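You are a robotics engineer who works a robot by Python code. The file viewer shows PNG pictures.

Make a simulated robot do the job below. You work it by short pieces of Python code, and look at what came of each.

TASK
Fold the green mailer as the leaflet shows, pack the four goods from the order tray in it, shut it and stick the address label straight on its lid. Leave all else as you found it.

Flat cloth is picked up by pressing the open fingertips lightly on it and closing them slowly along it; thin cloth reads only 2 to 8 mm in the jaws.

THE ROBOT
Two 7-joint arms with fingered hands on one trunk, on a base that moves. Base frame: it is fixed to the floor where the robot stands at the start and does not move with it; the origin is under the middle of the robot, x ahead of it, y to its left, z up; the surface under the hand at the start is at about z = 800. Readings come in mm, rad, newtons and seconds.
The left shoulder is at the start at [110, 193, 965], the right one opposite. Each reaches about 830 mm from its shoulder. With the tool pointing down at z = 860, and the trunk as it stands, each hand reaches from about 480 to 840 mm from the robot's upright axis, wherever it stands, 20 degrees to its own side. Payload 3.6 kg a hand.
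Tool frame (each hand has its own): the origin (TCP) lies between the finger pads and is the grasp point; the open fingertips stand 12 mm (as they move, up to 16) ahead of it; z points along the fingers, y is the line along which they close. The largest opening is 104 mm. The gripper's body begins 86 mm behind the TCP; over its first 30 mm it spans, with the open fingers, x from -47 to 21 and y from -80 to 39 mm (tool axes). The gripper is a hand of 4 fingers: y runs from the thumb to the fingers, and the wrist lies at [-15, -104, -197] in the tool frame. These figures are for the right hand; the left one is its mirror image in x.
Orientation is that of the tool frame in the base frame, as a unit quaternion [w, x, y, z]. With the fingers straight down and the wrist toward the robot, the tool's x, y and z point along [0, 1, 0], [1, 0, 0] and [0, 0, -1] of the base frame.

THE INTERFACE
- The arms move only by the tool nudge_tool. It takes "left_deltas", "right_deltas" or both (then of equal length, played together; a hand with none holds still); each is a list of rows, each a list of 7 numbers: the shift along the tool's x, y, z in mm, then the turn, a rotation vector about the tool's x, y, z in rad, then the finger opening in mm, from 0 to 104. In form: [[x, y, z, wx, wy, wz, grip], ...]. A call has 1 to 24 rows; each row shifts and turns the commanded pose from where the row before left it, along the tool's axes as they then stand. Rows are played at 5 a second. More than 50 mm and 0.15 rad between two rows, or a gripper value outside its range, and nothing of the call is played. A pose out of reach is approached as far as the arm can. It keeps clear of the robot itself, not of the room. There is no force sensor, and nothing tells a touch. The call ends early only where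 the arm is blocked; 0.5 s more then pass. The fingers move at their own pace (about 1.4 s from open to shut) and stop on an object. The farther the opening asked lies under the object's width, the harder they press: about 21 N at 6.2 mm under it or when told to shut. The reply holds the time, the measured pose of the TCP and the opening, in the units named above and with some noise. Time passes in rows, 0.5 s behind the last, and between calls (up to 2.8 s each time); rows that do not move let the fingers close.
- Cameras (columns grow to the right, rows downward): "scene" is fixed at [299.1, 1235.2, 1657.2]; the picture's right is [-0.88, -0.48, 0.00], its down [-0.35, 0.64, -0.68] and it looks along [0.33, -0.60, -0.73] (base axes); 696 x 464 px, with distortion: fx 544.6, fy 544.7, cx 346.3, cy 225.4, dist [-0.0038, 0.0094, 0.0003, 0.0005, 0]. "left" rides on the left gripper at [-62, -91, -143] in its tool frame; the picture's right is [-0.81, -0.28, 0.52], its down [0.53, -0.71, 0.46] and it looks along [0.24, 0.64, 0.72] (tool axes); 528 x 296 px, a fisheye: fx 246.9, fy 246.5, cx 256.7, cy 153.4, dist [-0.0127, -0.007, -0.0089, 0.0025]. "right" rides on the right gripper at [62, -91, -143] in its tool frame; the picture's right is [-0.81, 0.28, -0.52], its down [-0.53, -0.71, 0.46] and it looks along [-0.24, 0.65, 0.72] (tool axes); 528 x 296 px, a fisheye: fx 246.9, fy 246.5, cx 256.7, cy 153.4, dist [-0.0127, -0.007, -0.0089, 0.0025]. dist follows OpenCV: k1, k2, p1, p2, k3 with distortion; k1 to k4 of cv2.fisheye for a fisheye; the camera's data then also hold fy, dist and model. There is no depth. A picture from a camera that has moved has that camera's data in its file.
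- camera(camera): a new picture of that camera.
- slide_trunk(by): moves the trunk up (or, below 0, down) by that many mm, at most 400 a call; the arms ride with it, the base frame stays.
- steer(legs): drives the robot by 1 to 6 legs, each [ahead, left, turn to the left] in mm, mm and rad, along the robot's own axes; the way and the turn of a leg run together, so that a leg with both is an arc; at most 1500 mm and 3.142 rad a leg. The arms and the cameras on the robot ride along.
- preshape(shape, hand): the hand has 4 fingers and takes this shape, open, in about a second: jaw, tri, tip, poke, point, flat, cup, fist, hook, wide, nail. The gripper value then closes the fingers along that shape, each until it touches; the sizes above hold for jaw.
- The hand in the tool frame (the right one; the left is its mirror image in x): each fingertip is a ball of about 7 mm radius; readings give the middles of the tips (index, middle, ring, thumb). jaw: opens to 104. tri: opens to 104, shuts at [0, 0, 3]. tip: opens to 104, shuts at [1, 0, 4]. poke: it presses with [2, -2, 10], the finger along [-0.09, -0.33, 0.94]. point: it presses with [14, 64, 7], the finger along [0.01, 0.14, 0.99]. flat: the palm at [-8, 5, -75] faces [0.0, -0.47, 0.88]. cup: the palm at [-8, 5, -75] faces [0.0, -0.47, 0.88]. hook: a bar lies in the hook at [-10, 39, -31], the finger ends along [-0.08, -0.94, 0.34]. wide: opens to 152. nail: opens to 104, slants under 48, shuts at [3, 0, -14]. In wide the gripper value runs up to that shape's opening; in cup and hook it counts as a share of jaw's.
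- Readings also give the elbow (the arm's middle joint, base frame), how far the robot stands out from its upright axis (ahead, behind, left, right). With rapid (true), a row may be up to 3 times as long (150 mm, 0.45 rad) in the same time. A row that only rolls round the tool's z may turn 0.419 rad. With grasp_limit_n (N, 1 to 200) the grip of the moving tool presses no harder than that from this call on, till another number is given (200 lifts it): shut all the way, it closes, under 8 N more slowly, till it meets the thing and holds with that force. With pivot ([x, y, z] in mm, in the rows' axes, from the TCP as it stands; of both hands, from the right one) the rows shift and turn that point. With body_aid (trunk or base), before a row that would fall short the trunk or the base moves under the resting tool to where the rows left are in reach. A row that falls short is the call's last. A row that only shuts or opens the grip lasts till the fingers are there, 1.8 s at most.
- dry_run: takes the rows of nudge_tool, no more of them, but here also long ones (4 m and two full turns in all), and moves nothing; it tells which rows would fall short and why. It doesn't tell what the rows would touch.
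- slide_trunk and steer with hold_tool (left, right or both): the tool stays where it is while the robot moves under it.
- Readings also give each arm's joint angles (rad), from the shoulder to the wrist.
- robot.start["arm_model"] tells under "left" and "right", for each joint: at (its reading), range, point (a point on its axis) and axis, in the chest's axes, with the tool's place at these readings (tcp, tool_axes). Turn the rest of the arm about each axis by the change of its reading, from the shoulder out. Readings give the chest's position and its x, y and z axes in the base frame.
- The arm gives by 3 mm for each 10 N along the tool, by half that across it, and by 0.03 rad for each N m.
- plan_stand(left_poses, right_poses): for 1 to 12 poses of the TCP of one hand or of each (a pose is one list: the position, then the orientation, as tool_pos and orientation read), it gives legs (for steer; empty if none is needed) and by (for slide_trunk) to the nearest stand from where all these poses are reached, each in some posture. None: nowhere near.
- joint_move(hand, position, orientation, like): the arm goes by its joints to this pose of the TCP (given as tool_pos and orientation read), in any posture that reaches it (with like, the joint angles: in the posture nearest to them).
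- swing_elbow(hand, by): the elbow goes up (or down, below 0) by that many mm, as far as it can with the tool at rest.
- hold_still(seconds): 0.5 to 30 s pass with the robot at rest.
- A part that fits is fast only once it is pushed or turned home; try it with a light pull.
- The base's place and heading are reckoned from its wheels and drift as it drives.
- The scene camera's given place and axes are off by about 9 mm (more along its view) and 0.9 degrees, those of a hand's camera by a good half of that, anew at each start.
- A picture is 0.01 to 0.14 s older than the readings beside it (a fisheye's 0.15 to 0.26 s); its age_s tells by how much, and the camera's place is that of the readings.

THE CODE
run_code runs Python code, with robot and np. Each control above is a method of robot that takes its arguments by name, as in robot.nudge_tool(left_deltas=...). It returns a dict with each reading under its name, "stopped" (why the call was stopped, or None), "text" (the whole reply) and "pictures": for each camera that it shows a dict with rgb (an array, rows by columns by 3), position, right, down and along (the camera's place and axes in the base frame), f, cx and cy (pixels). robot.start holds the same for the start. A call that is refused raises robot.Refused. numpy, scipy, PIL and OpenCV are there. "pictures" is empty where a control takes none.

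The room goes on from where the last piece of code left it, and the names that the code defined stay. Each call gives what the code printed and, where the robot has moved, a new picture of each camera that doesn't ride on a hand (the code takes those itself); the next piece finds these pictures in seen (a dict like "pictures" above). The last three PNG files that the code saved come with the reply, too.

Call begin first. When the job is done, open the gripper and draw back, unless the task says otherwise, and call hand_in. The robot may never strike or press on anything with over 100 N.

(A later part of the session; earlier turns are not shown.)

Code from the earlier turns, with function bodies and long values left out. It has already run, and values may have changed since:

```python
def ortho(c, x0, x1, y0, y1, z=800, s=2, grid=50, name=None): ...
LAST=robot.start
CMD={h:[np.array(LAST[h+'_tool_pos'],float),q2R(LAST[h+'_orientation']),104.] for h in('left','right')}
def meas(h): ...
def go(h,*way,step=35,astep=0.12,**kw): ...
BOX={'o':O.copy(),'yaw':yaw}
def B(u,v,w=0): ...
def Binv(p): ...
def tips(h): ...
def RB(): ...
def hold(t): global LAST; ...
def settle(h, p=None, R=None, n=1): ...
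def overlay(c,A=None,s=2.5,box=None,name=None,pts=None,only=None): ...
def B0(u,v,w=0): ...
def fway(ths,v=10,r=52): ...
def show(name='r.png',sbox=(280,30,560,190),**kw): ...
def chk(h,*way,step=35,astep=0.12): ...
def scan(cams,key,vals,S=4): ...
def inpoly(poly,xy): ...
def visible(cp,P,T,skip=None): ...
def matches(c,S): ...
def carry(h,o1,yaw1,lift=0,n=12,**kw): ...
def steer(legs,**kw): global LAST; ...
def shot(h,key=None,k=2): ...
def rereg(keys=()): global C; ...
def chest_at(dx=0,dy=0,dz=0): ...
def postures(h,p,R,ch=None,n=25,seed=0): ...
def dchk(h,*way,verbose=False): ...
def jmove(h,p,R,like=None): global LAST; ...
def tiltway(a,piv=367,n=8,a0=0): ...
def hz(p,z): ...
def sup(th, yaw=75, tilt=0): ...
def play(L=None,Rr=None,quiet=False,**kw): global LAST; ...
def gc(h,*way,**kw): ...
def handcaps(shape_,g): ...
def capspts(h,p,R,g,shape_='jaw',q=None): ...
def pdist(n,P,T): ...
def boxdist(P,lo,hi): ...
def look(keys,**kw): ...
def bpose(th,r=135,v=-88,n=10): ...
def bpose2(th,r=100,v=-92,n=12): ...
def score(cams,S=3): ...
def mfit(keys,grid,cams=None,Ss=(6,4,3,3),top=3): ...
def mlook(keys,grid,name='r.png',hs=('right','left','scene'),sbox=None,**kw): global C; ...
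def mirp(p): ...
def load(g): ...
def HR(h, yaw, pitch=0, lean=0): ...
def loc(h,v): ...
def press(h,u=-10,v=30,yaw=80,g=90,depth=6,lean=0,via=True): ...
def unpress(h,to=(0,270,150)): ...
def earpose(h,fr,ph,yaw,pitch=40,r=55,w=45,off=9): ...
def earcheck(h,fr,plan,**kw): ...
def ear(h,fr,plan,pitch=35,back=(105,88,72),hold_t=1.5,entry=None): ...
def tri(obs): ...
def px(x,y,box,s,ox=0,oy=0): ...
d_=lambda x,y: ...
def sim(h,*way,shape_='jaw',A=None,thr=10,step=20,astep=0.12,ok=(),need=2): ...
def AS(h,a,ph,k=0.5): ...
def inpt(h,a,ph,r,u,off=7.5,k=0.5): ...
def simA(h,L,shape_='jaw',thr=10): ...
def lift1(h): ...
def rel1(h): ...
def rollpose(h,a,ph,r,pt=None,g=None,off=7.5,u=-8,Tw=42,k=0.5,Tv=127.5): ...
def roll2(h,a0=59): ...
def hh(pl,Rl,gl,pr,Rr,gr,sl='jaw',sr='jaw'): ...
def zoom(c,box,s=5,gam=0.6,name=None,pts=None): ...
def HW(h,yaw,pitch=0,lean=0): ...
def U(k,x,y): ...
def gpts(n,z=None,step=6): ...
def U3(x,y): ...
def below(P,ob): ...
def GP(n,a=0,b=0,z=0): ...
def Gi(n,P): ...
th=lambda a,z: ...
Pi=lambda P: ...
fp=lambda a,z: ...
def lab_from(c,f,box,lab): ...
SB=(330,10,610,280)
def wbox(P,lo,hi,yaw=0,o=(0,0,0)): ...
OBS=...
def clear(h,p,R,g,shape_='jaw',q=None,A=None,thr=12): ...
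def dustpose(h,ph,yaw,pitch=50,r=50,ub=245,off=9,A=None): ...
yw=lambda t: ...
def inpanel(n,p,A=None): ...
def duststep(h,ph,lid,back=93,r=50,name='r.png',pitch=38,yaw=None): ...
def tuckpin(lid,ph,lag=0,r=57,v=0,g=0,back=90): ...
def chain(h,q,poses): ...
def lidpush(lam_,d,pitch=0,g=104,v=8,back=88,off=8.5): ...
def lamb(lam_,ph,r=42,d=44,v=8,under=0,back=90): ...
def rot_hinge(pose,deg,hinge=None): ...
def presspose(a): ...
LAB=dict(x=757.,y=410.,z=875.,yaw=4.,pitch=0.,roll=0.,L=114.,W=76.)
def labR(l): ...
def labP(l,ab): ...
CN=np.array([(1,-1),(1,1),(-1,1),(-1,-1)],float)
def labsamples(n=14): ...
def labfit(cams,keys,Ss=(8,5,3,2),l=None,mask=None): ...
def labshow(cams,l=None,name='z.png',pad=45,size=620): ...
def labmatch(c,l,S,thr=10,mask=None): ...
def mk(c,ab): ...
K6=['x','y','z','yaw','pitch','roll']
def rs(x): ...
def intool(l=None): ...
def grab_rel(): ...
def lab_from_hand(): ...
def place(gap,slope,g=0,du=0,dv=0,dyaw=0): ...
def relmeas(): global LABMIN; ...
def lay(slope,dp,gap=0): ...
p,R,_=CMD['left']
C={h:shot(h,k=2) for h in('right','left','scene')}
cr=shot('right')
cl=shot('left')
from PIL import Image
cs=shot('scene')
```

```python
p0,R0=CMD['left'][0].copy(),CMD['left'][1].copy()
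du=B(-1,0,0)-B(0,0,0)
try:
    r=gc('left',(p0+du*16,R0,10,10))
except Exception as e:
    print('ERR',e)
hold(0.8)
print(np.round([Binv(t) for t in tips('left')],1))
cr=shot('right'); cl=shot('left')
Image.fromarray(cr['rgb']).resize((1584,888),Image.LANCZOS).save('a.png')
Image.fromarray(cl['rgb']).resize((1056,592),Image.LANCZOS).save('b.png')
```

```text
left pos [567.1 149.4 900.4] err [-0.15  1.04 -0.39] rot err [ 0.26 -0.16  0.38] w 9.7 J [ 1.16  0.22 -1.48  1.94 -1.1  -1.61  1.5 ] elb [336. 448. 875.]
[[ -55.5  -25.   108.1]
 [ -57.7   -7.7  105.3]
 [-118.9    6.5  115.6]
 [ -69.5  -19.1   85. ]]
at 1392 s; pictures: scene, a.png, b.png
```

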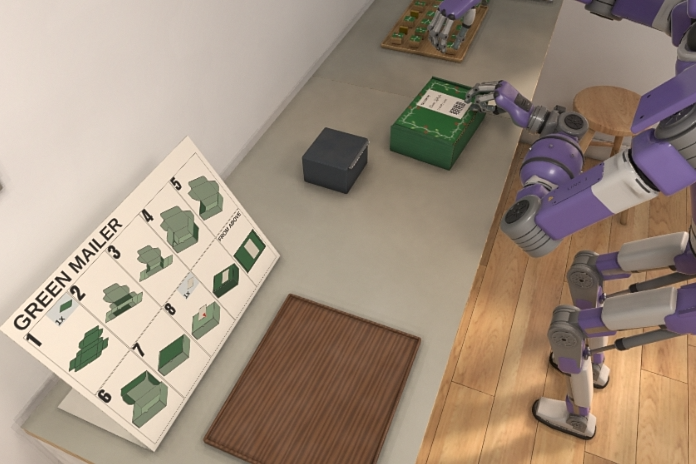

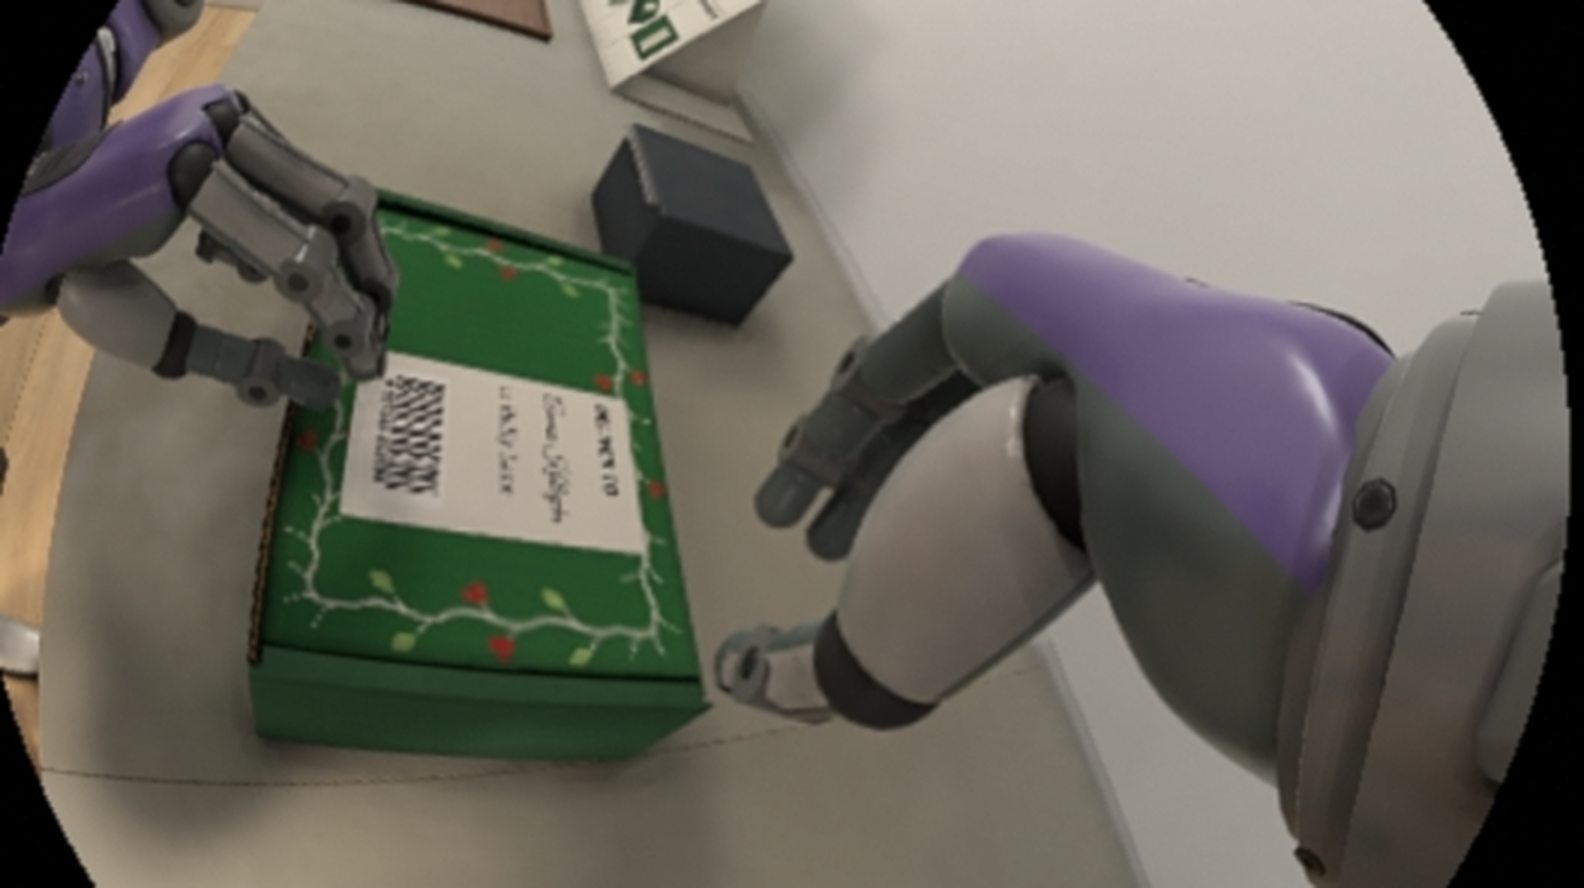

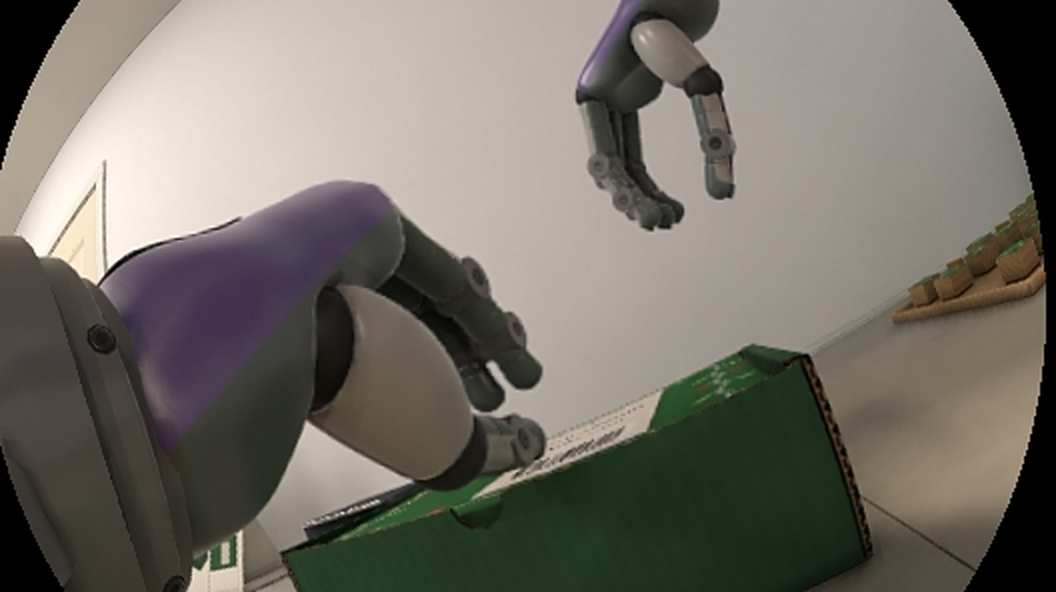

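```python
p0,R0=CMD['left'][0].copy(),CMD['left'][1].copy()
try:
    r=gc('left',(p0+du*8+np.array([0,0,25]),R0,10,3),(p0+du*10+np.array([0,40,70]),R0,10))
except Exception as e:
    print('ERR',e)
hold(0.6)
cr=shot('right'); cs=shot('scene')
LAB.update(z=876.3,pitch=0,roll=0)
print(labfit([cr],['x','y','yaw']))
print(LAB, Binv(np.array([LAB['x'],LAB['y'],LAB['z']])))
labshow([cr,cs])
```

```text
left pos [555.9 189.7 971.4] err [-1.35  1.11  0.61] rot err [0.3  0.02 0.3 ] w 9.7 J [ 1.22  0.32 -1.41  2.23 -1.   -1.67  1.31] elb [346. 474. 890.]
{'x': 633.9, 'y': 143.2, 'z': 876.3, 'yaw': 0.5, 'pitch': 0, 'roll': 0, 'L': 114.6, 'W': 76.8} med 0.27 [54]
None
{'x': 633.8556590399235, 'y': 143.20690478356158, 'z': 876.3, 'yaw': 0.534367635790877, 'pitch': 0, 'roll': 0, 'L': 114.60021887641017, 'W': 76.82979129787888} [  1.16 -22.27  74.  ]
at 1394 s; pictures: scene, z.png
```

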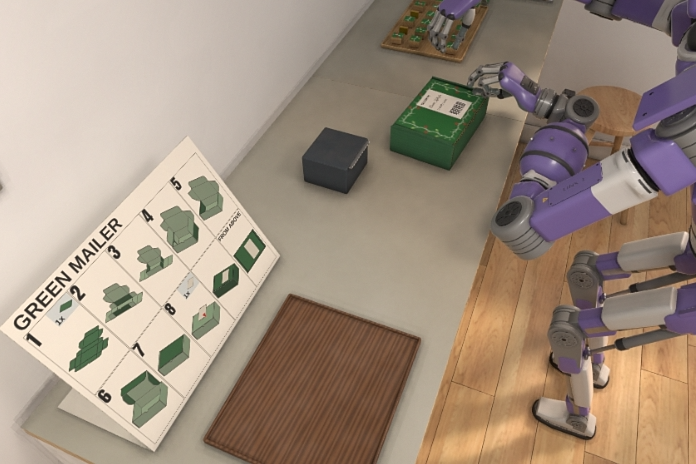

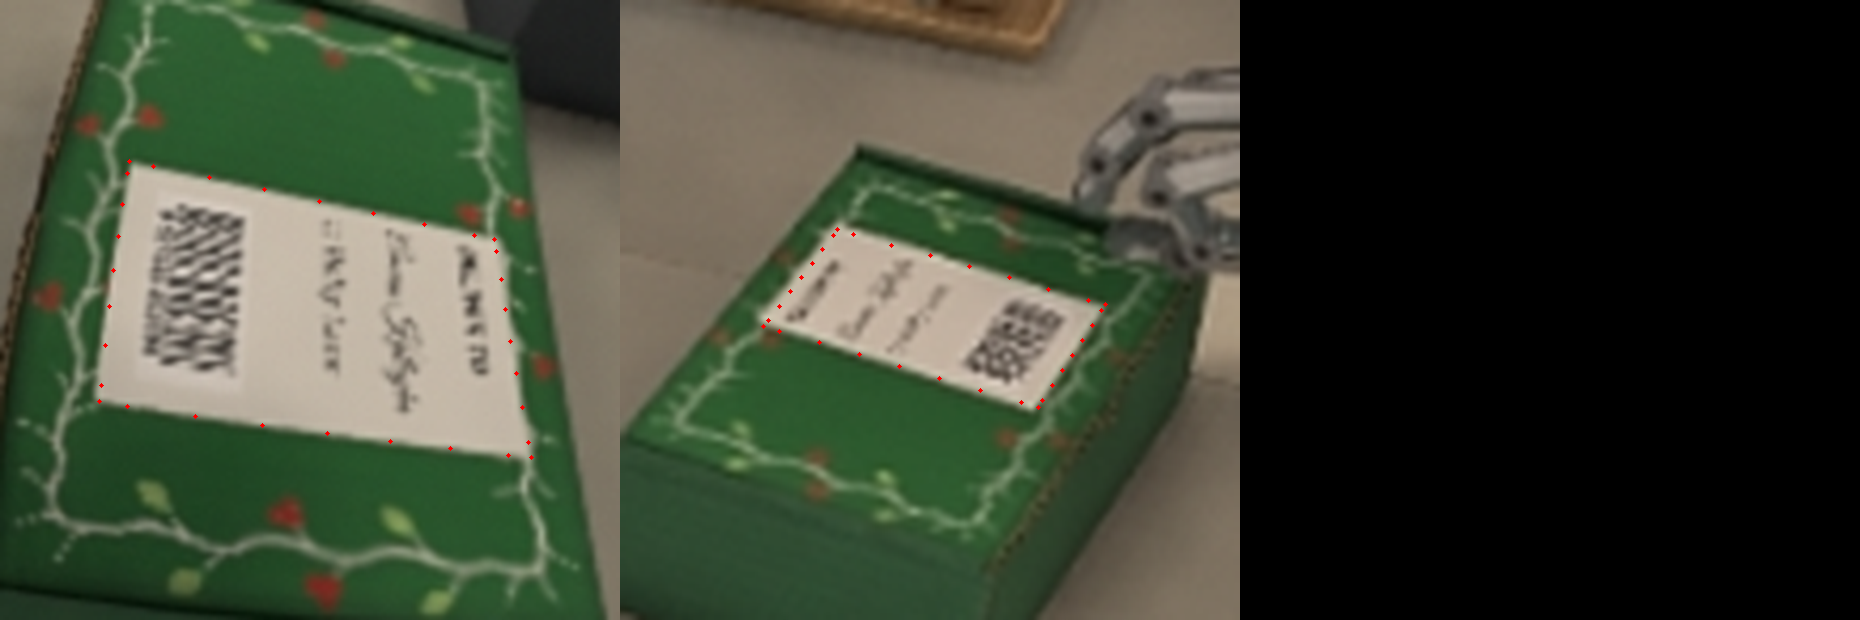

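```python
o1=ortho(cr,530,740,30,300,z=876,s=4,grid=False,name='a.png')
o2=ortho(cs,530,740,30,300,z=876,s=4,grid=False,name='b.png')
L2=dict(LAB)
labfit([cs],['x','y','yaw'],l=L2)
print(L2)
```

```text
{'x': 635.3, 'y': 143.0, 'z': 876.3, 'yaw': -1.8, 'pitch': 0, 'roll': 0, 'L': 114.6, 'W': 76.8} med 0.28 [56]
{'x': 635.3156594378805, 'y': 143.00339422794102, 'z': 876.3, 'yaw': -1.775503625299087, 'pitch': 0, 'roll': 0, 'L': 114.60021887641017, 'W': 76.82979129787888}
at 1394 s; pictures: a.png, b.png
```

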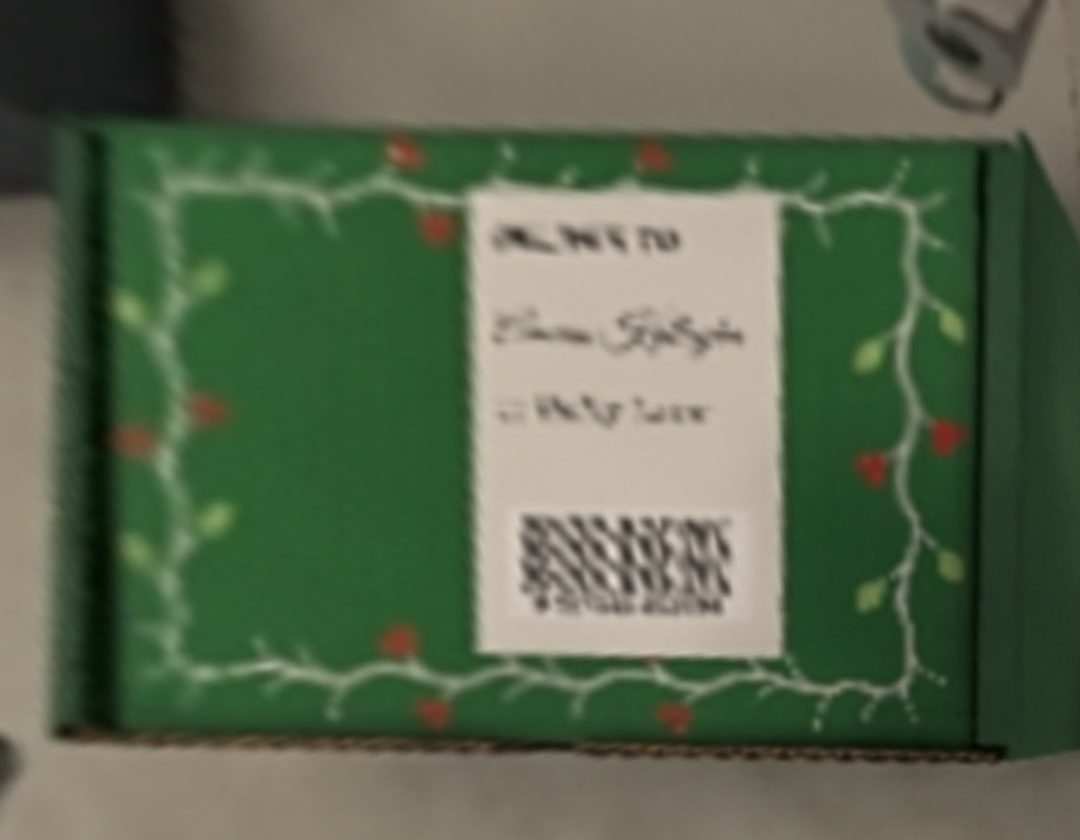

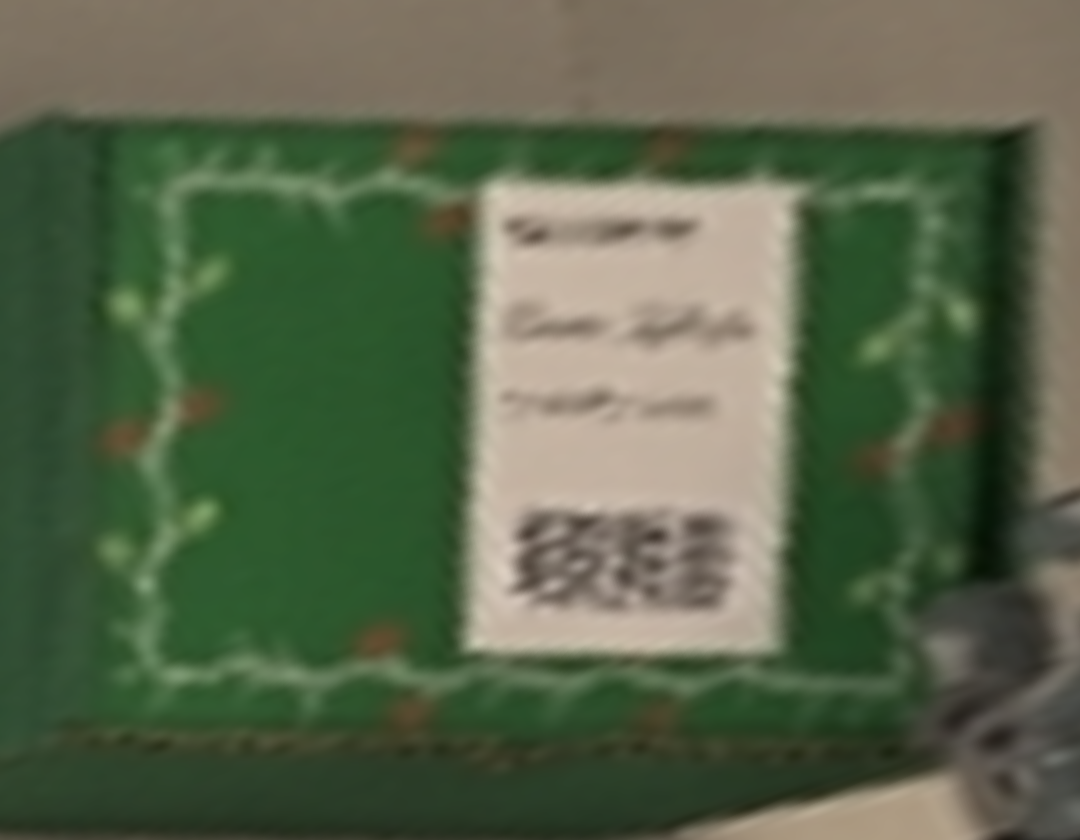

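```python
pL=np.array([545,330,1010.]); RL=HR('left',-30,40)
print(np.round(RL,2)); print(np.round(HR('left',0,62),2))
try:
    print(sim('left',(pL,RL,10),shape_='tri'))
    print(dchk('left',(pL,RL,10)))
except Exception as e: print('ERR',repr(e))
print(OBS.keys())
pr,Rr=meas('right')[:2]
loc=np.array([Rr.T@(t-pr) for t in tips('right')]); print(np.round(loc,1))
for yaw in (62,45,30):
  for pit in (0,3):
    R=HR('right',yaw,pit)
    print(yaw,pit,np.round((R@loc.T).T,1).tolist())
    try: print(dchk('right',(B(0,-22,110),R,30),(B(45,-22,85),R,30),(B(-45,-22,85),R,30)))
    except Exception as e: print('ERR',repr(e))
```

```text
[[-0.48  0.67  0.56]
 [ 0.88  0.37  0.31]
 [ 0.    0.64 -0.77]]
[[ 0.02  0.47  0.88]
 [ 1.   -0.01 -0.02]
 [ 0.    0.88 -0.47]]
left clear {}
None
True
dict_keys(['table', 'disp', 'tray'])
[[  6.3  21.4   4.7]
 [-11.1  22.5   4. ]
 [-28.6  22.2   1. ]
 [ -0.6 -23.7   3.1]]
62 0 [[5.0, 21.7, -4.7], [20.7, 14.2, -4.0], [35.8, 5.4, -1.0], [-11.1, -21.0, -3.1]]
True
62 3 [[5.1, 21.9, -3.6], [20.8, 14.3, -2.8], [35.8, 5.4, 0.2], [-11.0, -20.8, -4.3]]
True
45 0 [[11.1, 19.3, -4.7], [23.9, 7.5, -4.0], [35.8, -5.3, -1.0], [-16.7, -16.8, -3.1]]
True
45 3 [[11.3, 19.5, -3.6], [24.1, 7.6, -2.8], [35.8, -5.3, 0.2], [-16.6, -16.7, -4.3]]
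True
30 0 [[15.7, 15.8, -4.7], [25.1, 1.1, -4.0], [33.2, -14.4, -1.0], [-20.5, -11.9, -3.1]]
True
30 3 [[15.9, 15.9, -3.6], [25.2, 1.2, -2.8], [33.2, -14.4, 0.2], [-20.3, -11.8, -4.3]]
True
at 1394 s; pictures: scene
```

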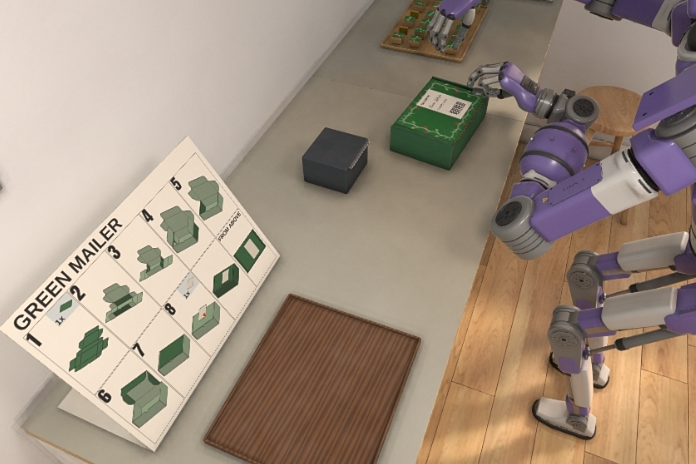

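```python
gc('left',(pL,RL,10))
RP=HR('right',62,2)
print(hh(pL,RL,10,B(-3,-22,85),RP,30,sl='tri'))
gc('right',(B(-3,-22,130),RP,30),(B(-3,-22,94),RP,30,3))
settle('right')
def st(h='right'):
    p=meas(h)[0]; t=np.array([Binv(x) for x in tips(h)])
    return np.round(Binv(CMD[h][0]),1),np.round(Binv(p),1),np.round(t[:,2],1)
print(st())
p00=CMD['right'][0].copy()
for d in (4,7,9,11,13):
    go('right',(p00-np.array([0,0,d]),RP,30,1),quiet=True)
    print(d,st())
cl=shot('left'); cr=shot('right')
Image.fromarray(cr['rgb']).resize((1056,592),Image.LANCZOS).save('a.png')
Image.fromarray(cl['rgb']).resize((1584,888),Image.LANCZOS).save('b.png')
```

```text
left pos [ 545.6  331.4 1013.5] err [0.6 1.4 3.5] rot err [0.16 0.15 0.22] w 9.7 J [ 1.05  0.08 -0.8   2.43 -0.96 -1.98  0.55] elb [320. 410. 863.]
(109, 'cam', 'cam')
right pos [629.  144.4 895.6] err [-0.7   0.83 -0.7 ] rot err [ 0.08  0.26 -0.02] w 29.0 J [ 1.68  0.69 -1.07  1.69  1.39 -1.14 -0.2 ] elb [ 385. -159. 1030.]
(array([ -3., -22.,  94.]), array([ -3.2, -21.7,  93.8]), array([89.8, 90.6, 93.7, 89.9]))
4 (array([ -3., -22.,  90.]), array([ -3.4, -23.2,  89.8]), array([85.9, 86.6, 89.7, 85.9]))
7 (array([ -3., -22.,  87.]), array([ -1.5, -22.7,  87.8]), array([83.9, 84.6, 87.7, 83.9]))
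9 (array([ -3., -22.,  85.]), array([ -3.2, -23.5,  86. ]), array([82.1, 82.8, 85.9, 82.1]))
11 (array([ -3., -22.,  83.]), array([ -3.8, -23.3,  83.9]), array([80. , 80.7, 83.8, 80. ]))
13 (array([ -3., -22.,  81.]), array([ -3.3, -22.9,  83.8]), array([79.8, 80.6, 83.7, 79.9]))
at 1401 s; pictures: scene, a.png, b.png
```

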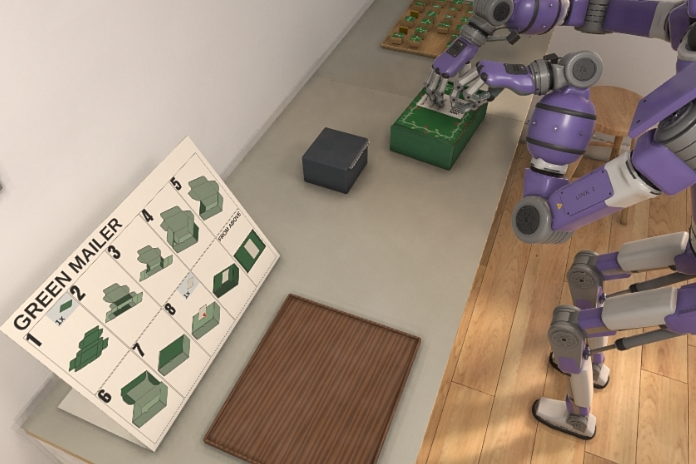

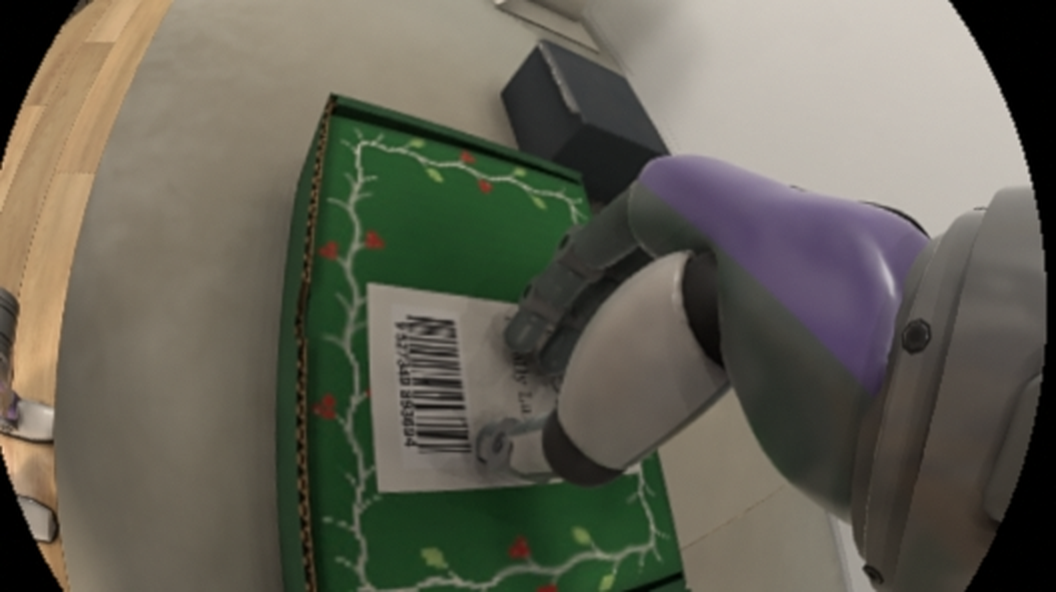

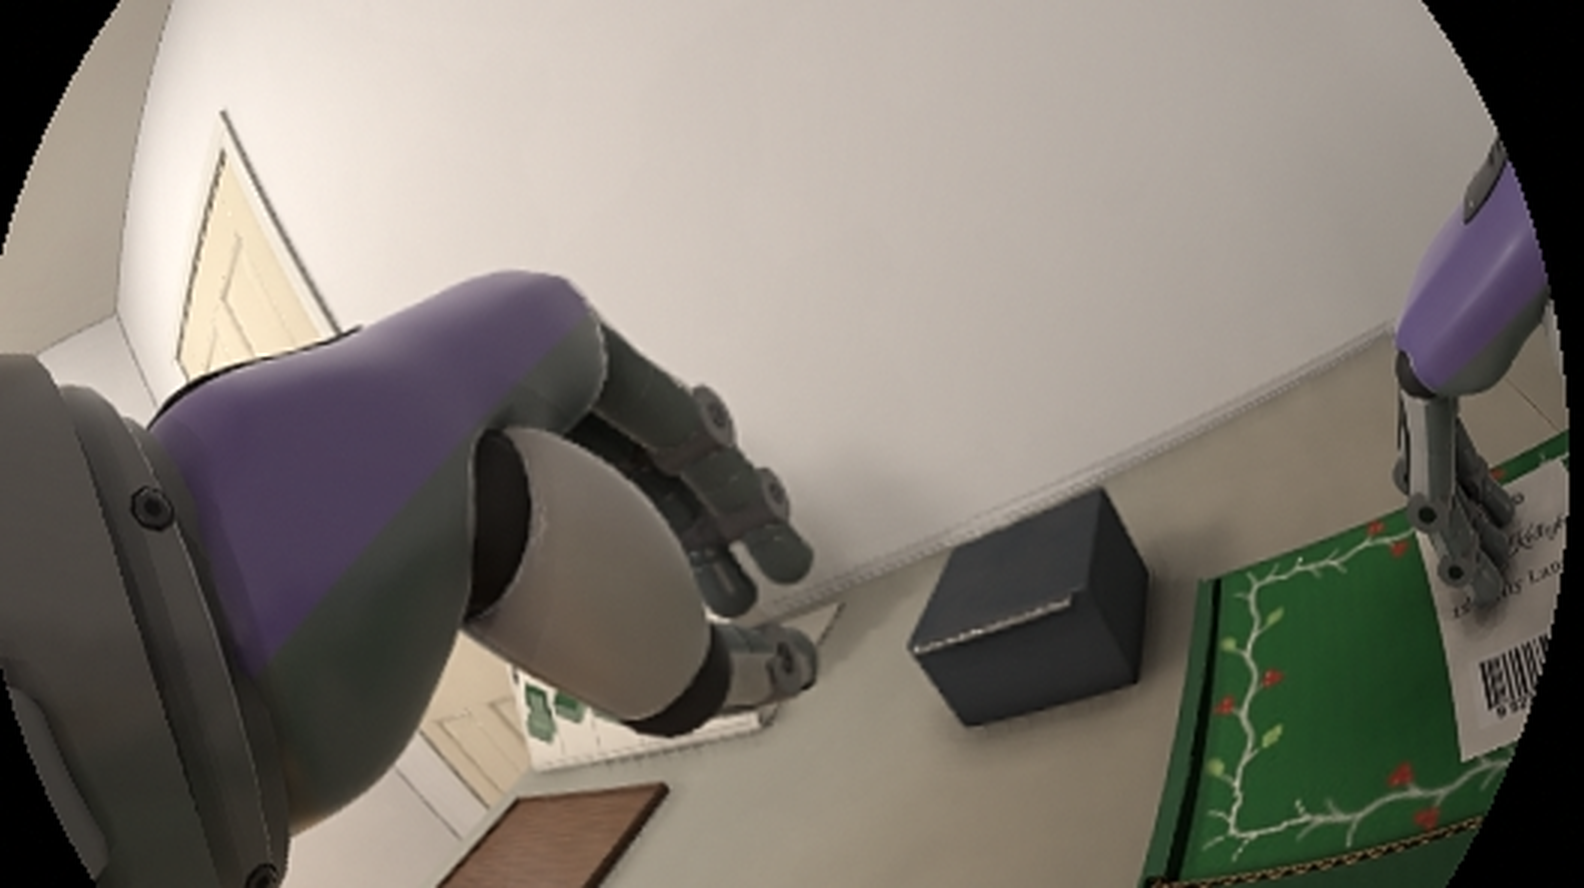

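```python
go('right',(B(-3,-22,78.5),RP,30,2),quiet=True); hold(1.2); print('c',st())
go('right',(B(-3,-22,94),RP,30,2),quiet=True)
def press(u,v,w=78.5,t=0.8,R=None,g=30):
    R=RP if R is None else R
    gc('right',(B(u,v,94),R,g),(B(u,v,94),R,g,1),(B(u,v,85),R,g,2),(B(u,v,w),R,g,2),quiet=True)
    hold(t); print((u,v),st(), np.round([Binv(x)[:2] for x in tips('right')],0).tolist())
    go('right',(B(u,v,94),R,g,2),quiet=True)
press(28,-22); press(-35,-22)
cl=shot('left'); cr=shot('right')
Image.fromarray(cr['rgb']).resize((1584,888),Image.LANCZOS).save('a.png')
```

```text
c (array([ -3. , -22. ,  78.5]), array([ -3.7, -23.1,  83.6]), array([79.5, 80.4, 83.5, 79.8]))
(28, -22) (array([ 28. , -22. ,  78.5]), array([ 27.7, -24.1,  84.8]), array([80.8, 81.6, 84.6, 81. ])) [[32.0, -2.0], [48.0, -9.0], [63.0, -18.0], [17.0, -43.0]]
(-35, -22) (array([-35. , -22. ,  78.5]), array([-33.6, -23. ,  81.6]), array([77.6, 78.4, 81.4, 78.2])) [[-29.0, -1.0], [-13.0, -8.0], [2.0, -17.0], [-44.0, -43.0]]
at 1410 s; pictures: scene, a.png
```

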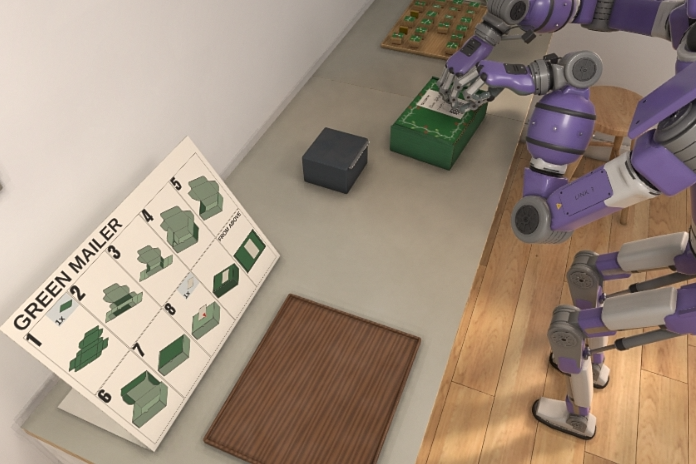

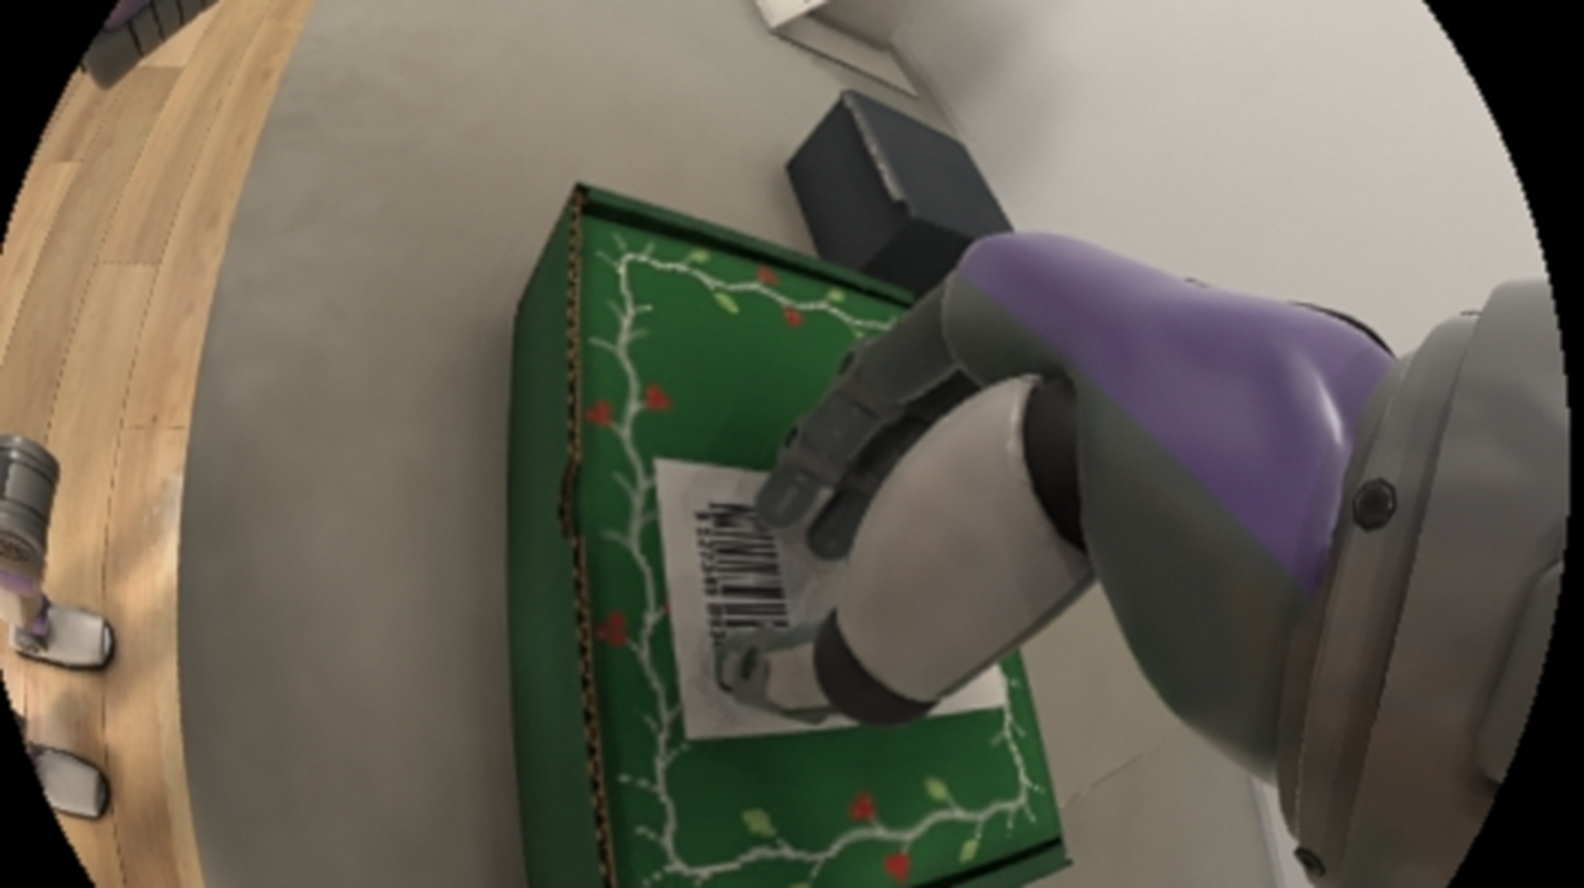

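```python
press(-51,-15,w=77); press(-35,-30,w=77); press(-5,-43,w=78); press(11,-30,w=78.5); press(58,-29,w=80); press(43,-15,w=79.5); press(11,-1,w=78.5)
gc('right',(B(20,-60,140),RP,30),(B(45,-120,165),HR('right',62,10),30))
hold(0.6)
cr=shot('right'); cs=shot('scene')
labfit([cr],['x','y','yaw']); print(Binv(np.array([LAB['x'],LAB['y'],LAB['z']])))
Image.fromarray(cr['rgb']).resize((1584,888),Image.LANCZOS).save('a.png')
o1=ortho(cr,530,740,30,300,z=876,s=4,grid=False,name='b.png')
```

```text
(-51, -15) (array([-51., -15.,  77.]), array([-49.3, -16.4,  83.1]), array([79.2, 80. , 83.1, 79.6])) [[-45.0, 6.0], [-29.0, -2.0], [-14.0, -10.0], [-60.0, -36.0]]
(-35, -30) (array([-35., -30.,  77.]), array([-34.6, -29.9,  83.4]), array([79.4, 80.3, 83.4, 79.2])) [[-30.0, -8.0], [-14.0, -15.0], [1.0, -24.0], [-46.0, -52.0]]
(-5, -43) (array([ -5., -43.,  78.]), array([ -3.1, -43.5,  83.8]), array([79.8, 80.6, 83.7, 79.7])) [[1.0, -22.0], [17.0, -29.0], [33.0, -37.0], [-14.0, -64.0]]
(11, -30) (array([ 11. , -30. ,  78.5]), array([ 11.4, -30.4,  83.9]), array([79.9, 80.7, 83.8, 79.9])) [[16.0, -8.0], [32.0, -16.0], [47.0, -24.0], [0.0, -51.0]]
(58, -29) (array([ 58., -29.,  80.]), array([ 58.8, -29.2,  84.9]), array([80.9, 81.8, 84.9, 80.8])) [[63.0, -7.0], [79.0, -14.0], [94.0, -23.0], [48.0, -48.0]]
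(43, -15) (array([ 43. , -15. ,  79.5]), array([ 44.4, -17.3,  85.2]), array([81.3, 82.1, 85.2, 81.5])) [[49.0, 5.0], [65.0, -3.0], [80.0, -11.0], [34.0, -37.0]]
(11, -1) (array([11. , -1. , 78.5]), array([11.6, -2.9, 84.5]), array([80.5, 81.3, 84.4, 80.5])) [[16.0, 19.0], [32.0, 12.0], [47.0, 3.0], [1.0, -23.0]]
right pos [674.3  43.  968.2] err [-1.17 -1.51  0.9 ] rot err [ 0.04 -0.13  0.1 ] w 29.4 J [ 1.72  0.81 -0.89  1.47  1.68 -1.21 -0.57] elb [ 363. -190. 1053.]
{'x': 634.5, 'y': 140.9, 'z': 876.3, 'yaw': 0.4, 'pitch': 0, 'roll': 0, 'L': 114.6, 'W': 76.8} med 0.23 [54]
[  1.91 -24.57  74.  ]
at 1434 s; pictures: scene, a.png, b.png
```

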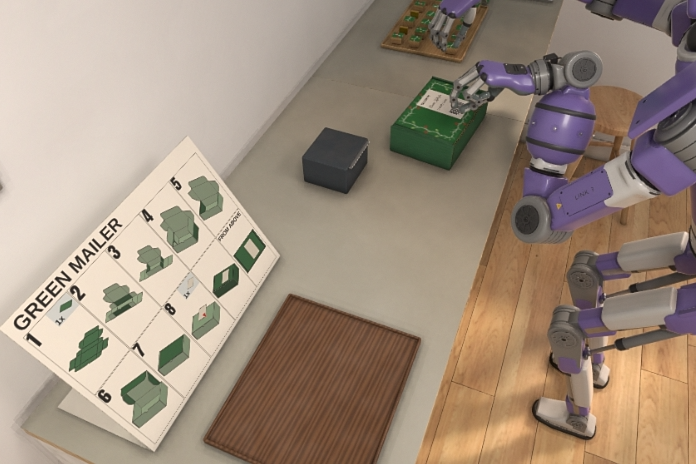

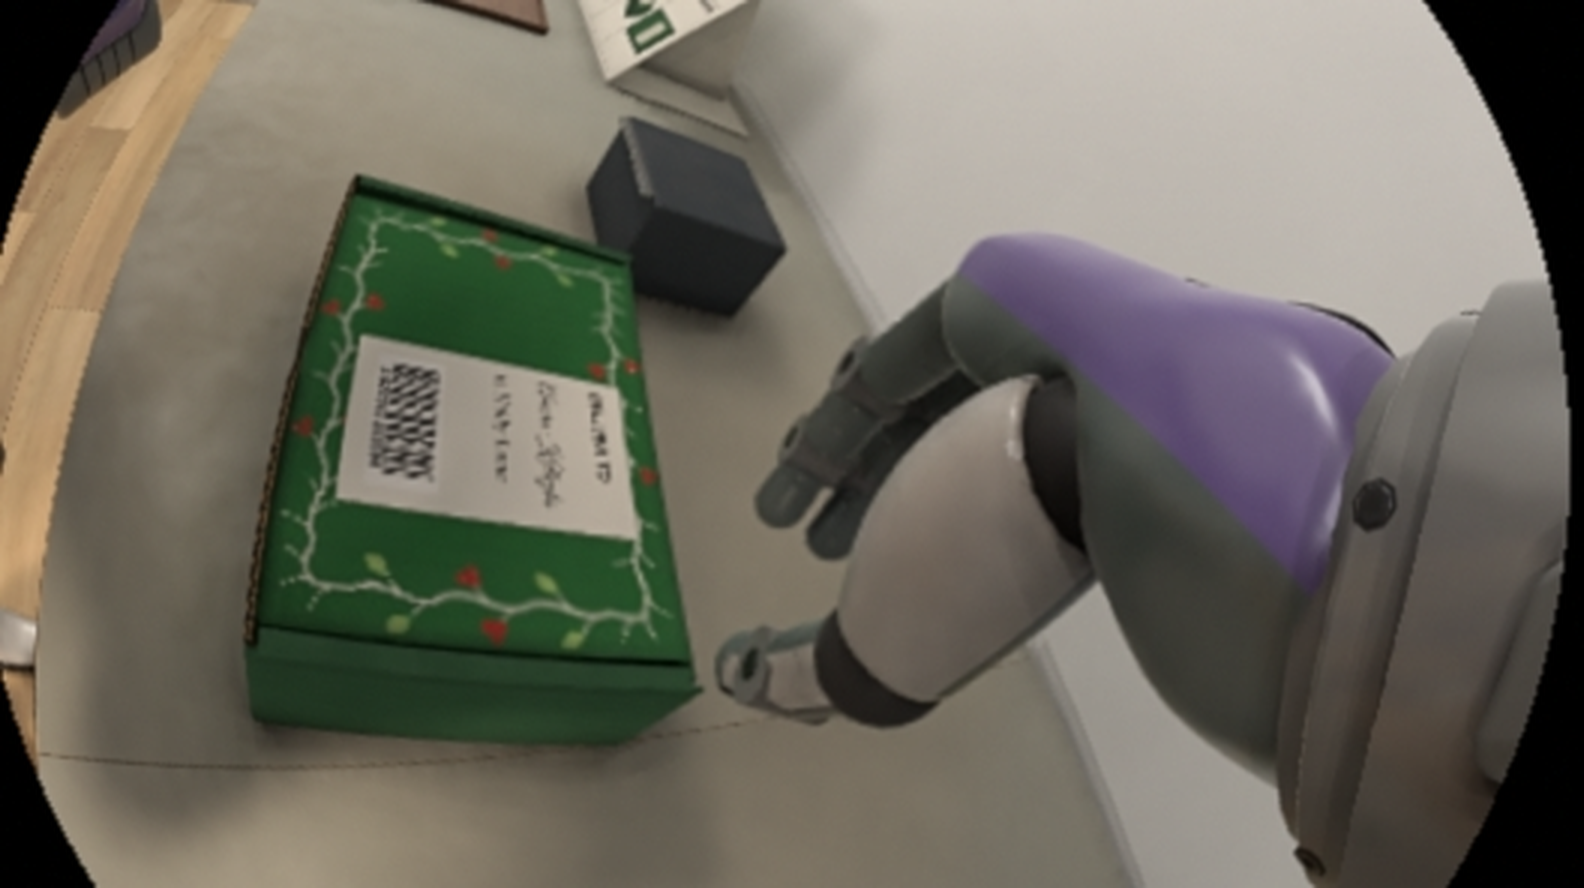

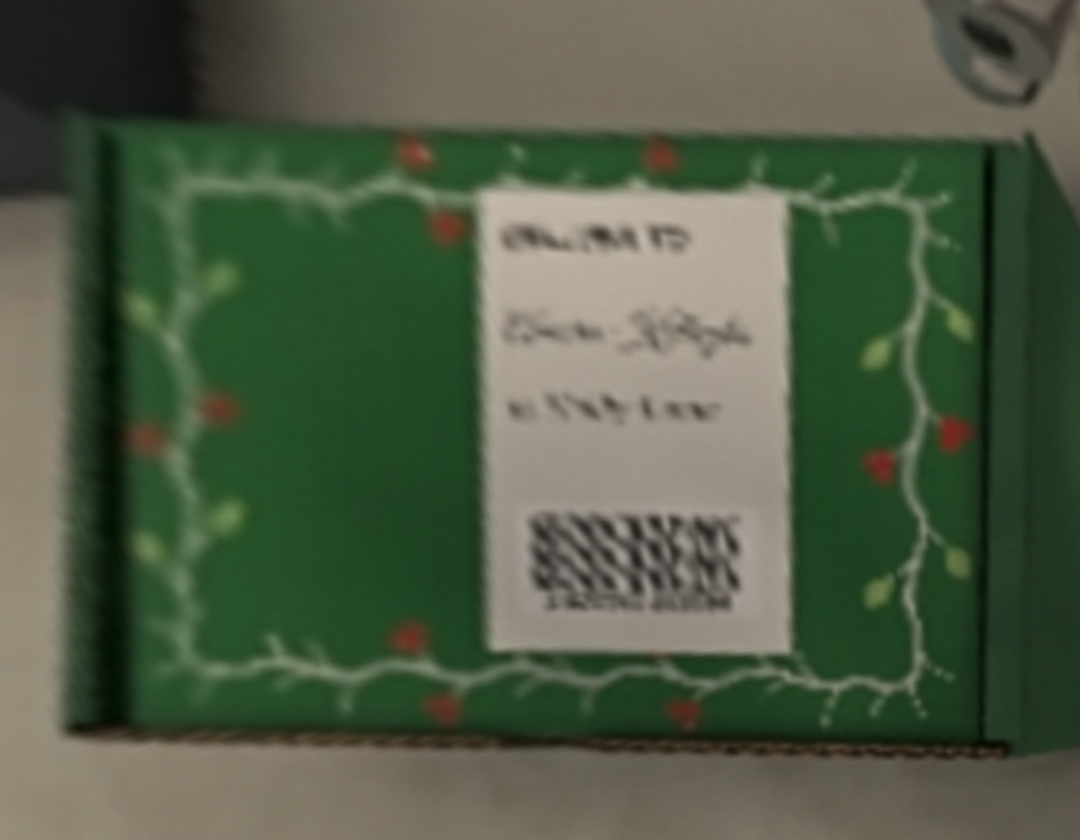

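```python
gc('right',(B(10,-50,135),RP,30),(B(-35,-2,100),RP,30),quiet=True)
press(-35,-2,w=77); press(58,-4,w=79.5); press(-17,-19,w=77.5)
# light rub test
gc('right',(B(-3,-26,94),RP,30),(B(-3,-26,94),RP,30,1),(B(-3,-26,85),RP,30,2),(B(-3,-26,81.5),RP,30,2),quiet=True)
print(st()); c1=shot('right')
go('right',(B(-3,-17,81.5),RP,30,6),quiet=True); print(st()); c2=shot('right')
go('right',(B(-3,-17,96),RP,30,2),quiet=True)
gc('right',(B(20,-60,140),RP,30),(B(45,-120,165),HR('right',62,10),30))
hold(0.6)
cr=shot('right'); cs=shot('scene')
labfit([cr],['x','y','yaw']); print(Binv(np.array([LAB['x'],LAB['y'],LAB['z']])))
Image.fromarray(np.vstack([c1['rgb'],c2['rgb']])).resize((1056,1184),Image.LANCZOS).save('a.png')
o1=ortho(cr,530,740,30,300,z=876,s=4,grid=False,name='b.png')
```

```text
(-35, -2) (array([-35.,  -2.,  77.]), array([-36.6,  -3. ,  83.2]), array([79.2, 80. , 83.1, 79.3])) [[-32.0, 19.0], [-16.0, 12.0], [-1.0, 3.0], [-48.0, -23.0]]
(58, -4) (array([58. , -4. , 79.5]), array([58.1, -4.2, 87.1]), array([83.1, 83.9, 87. , 83.9])) [[63.0, 18.0], [79.0, 11.0], [94.0, 2.0], [47.0, -24.0]]
(-17, -19) (array([-17. , -19. ,  77.5]), array([-16.3, -19.1,  82.8]), array([78.8, 79.6, 82.7, 79.7])) [[-12.0, 3.0], [4.0, -4.0], [19.0, -13.0], [-27.0, -39.0]]
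(array([ -3. , -26. ,  81.5]), array([ -1. , -26.5,  83.9]), array([80. , 80.7, 83.8, 79.9]))
(array([ -3. , -17. ,  81.5]), array([ -2.1, -18.7,  84.3]), array([80.3, 81.1, 84.2, 80.5]))
right pos [673.2  42.8 971.3] err [-2.27 -1.71  4.  ] rot err [ 0.04 -0.14  0.21] w 29.5 J [ 1.73  0.81 -0.89  1.47  1.68 -1.22 -0.56] elb [ 364. -192. 1054.]
{'x': 634.2, 'y': 142.8, 'z': 876.3, 'yaw': 0.5, 'pitch': 0, 'roll': 0, 'L': 114.6, 'W': 76.8} med 0.23 [54]
[  1.56 -22.65  74.  ]
at 1453 s; pictures: scene, a.png, b.png
```

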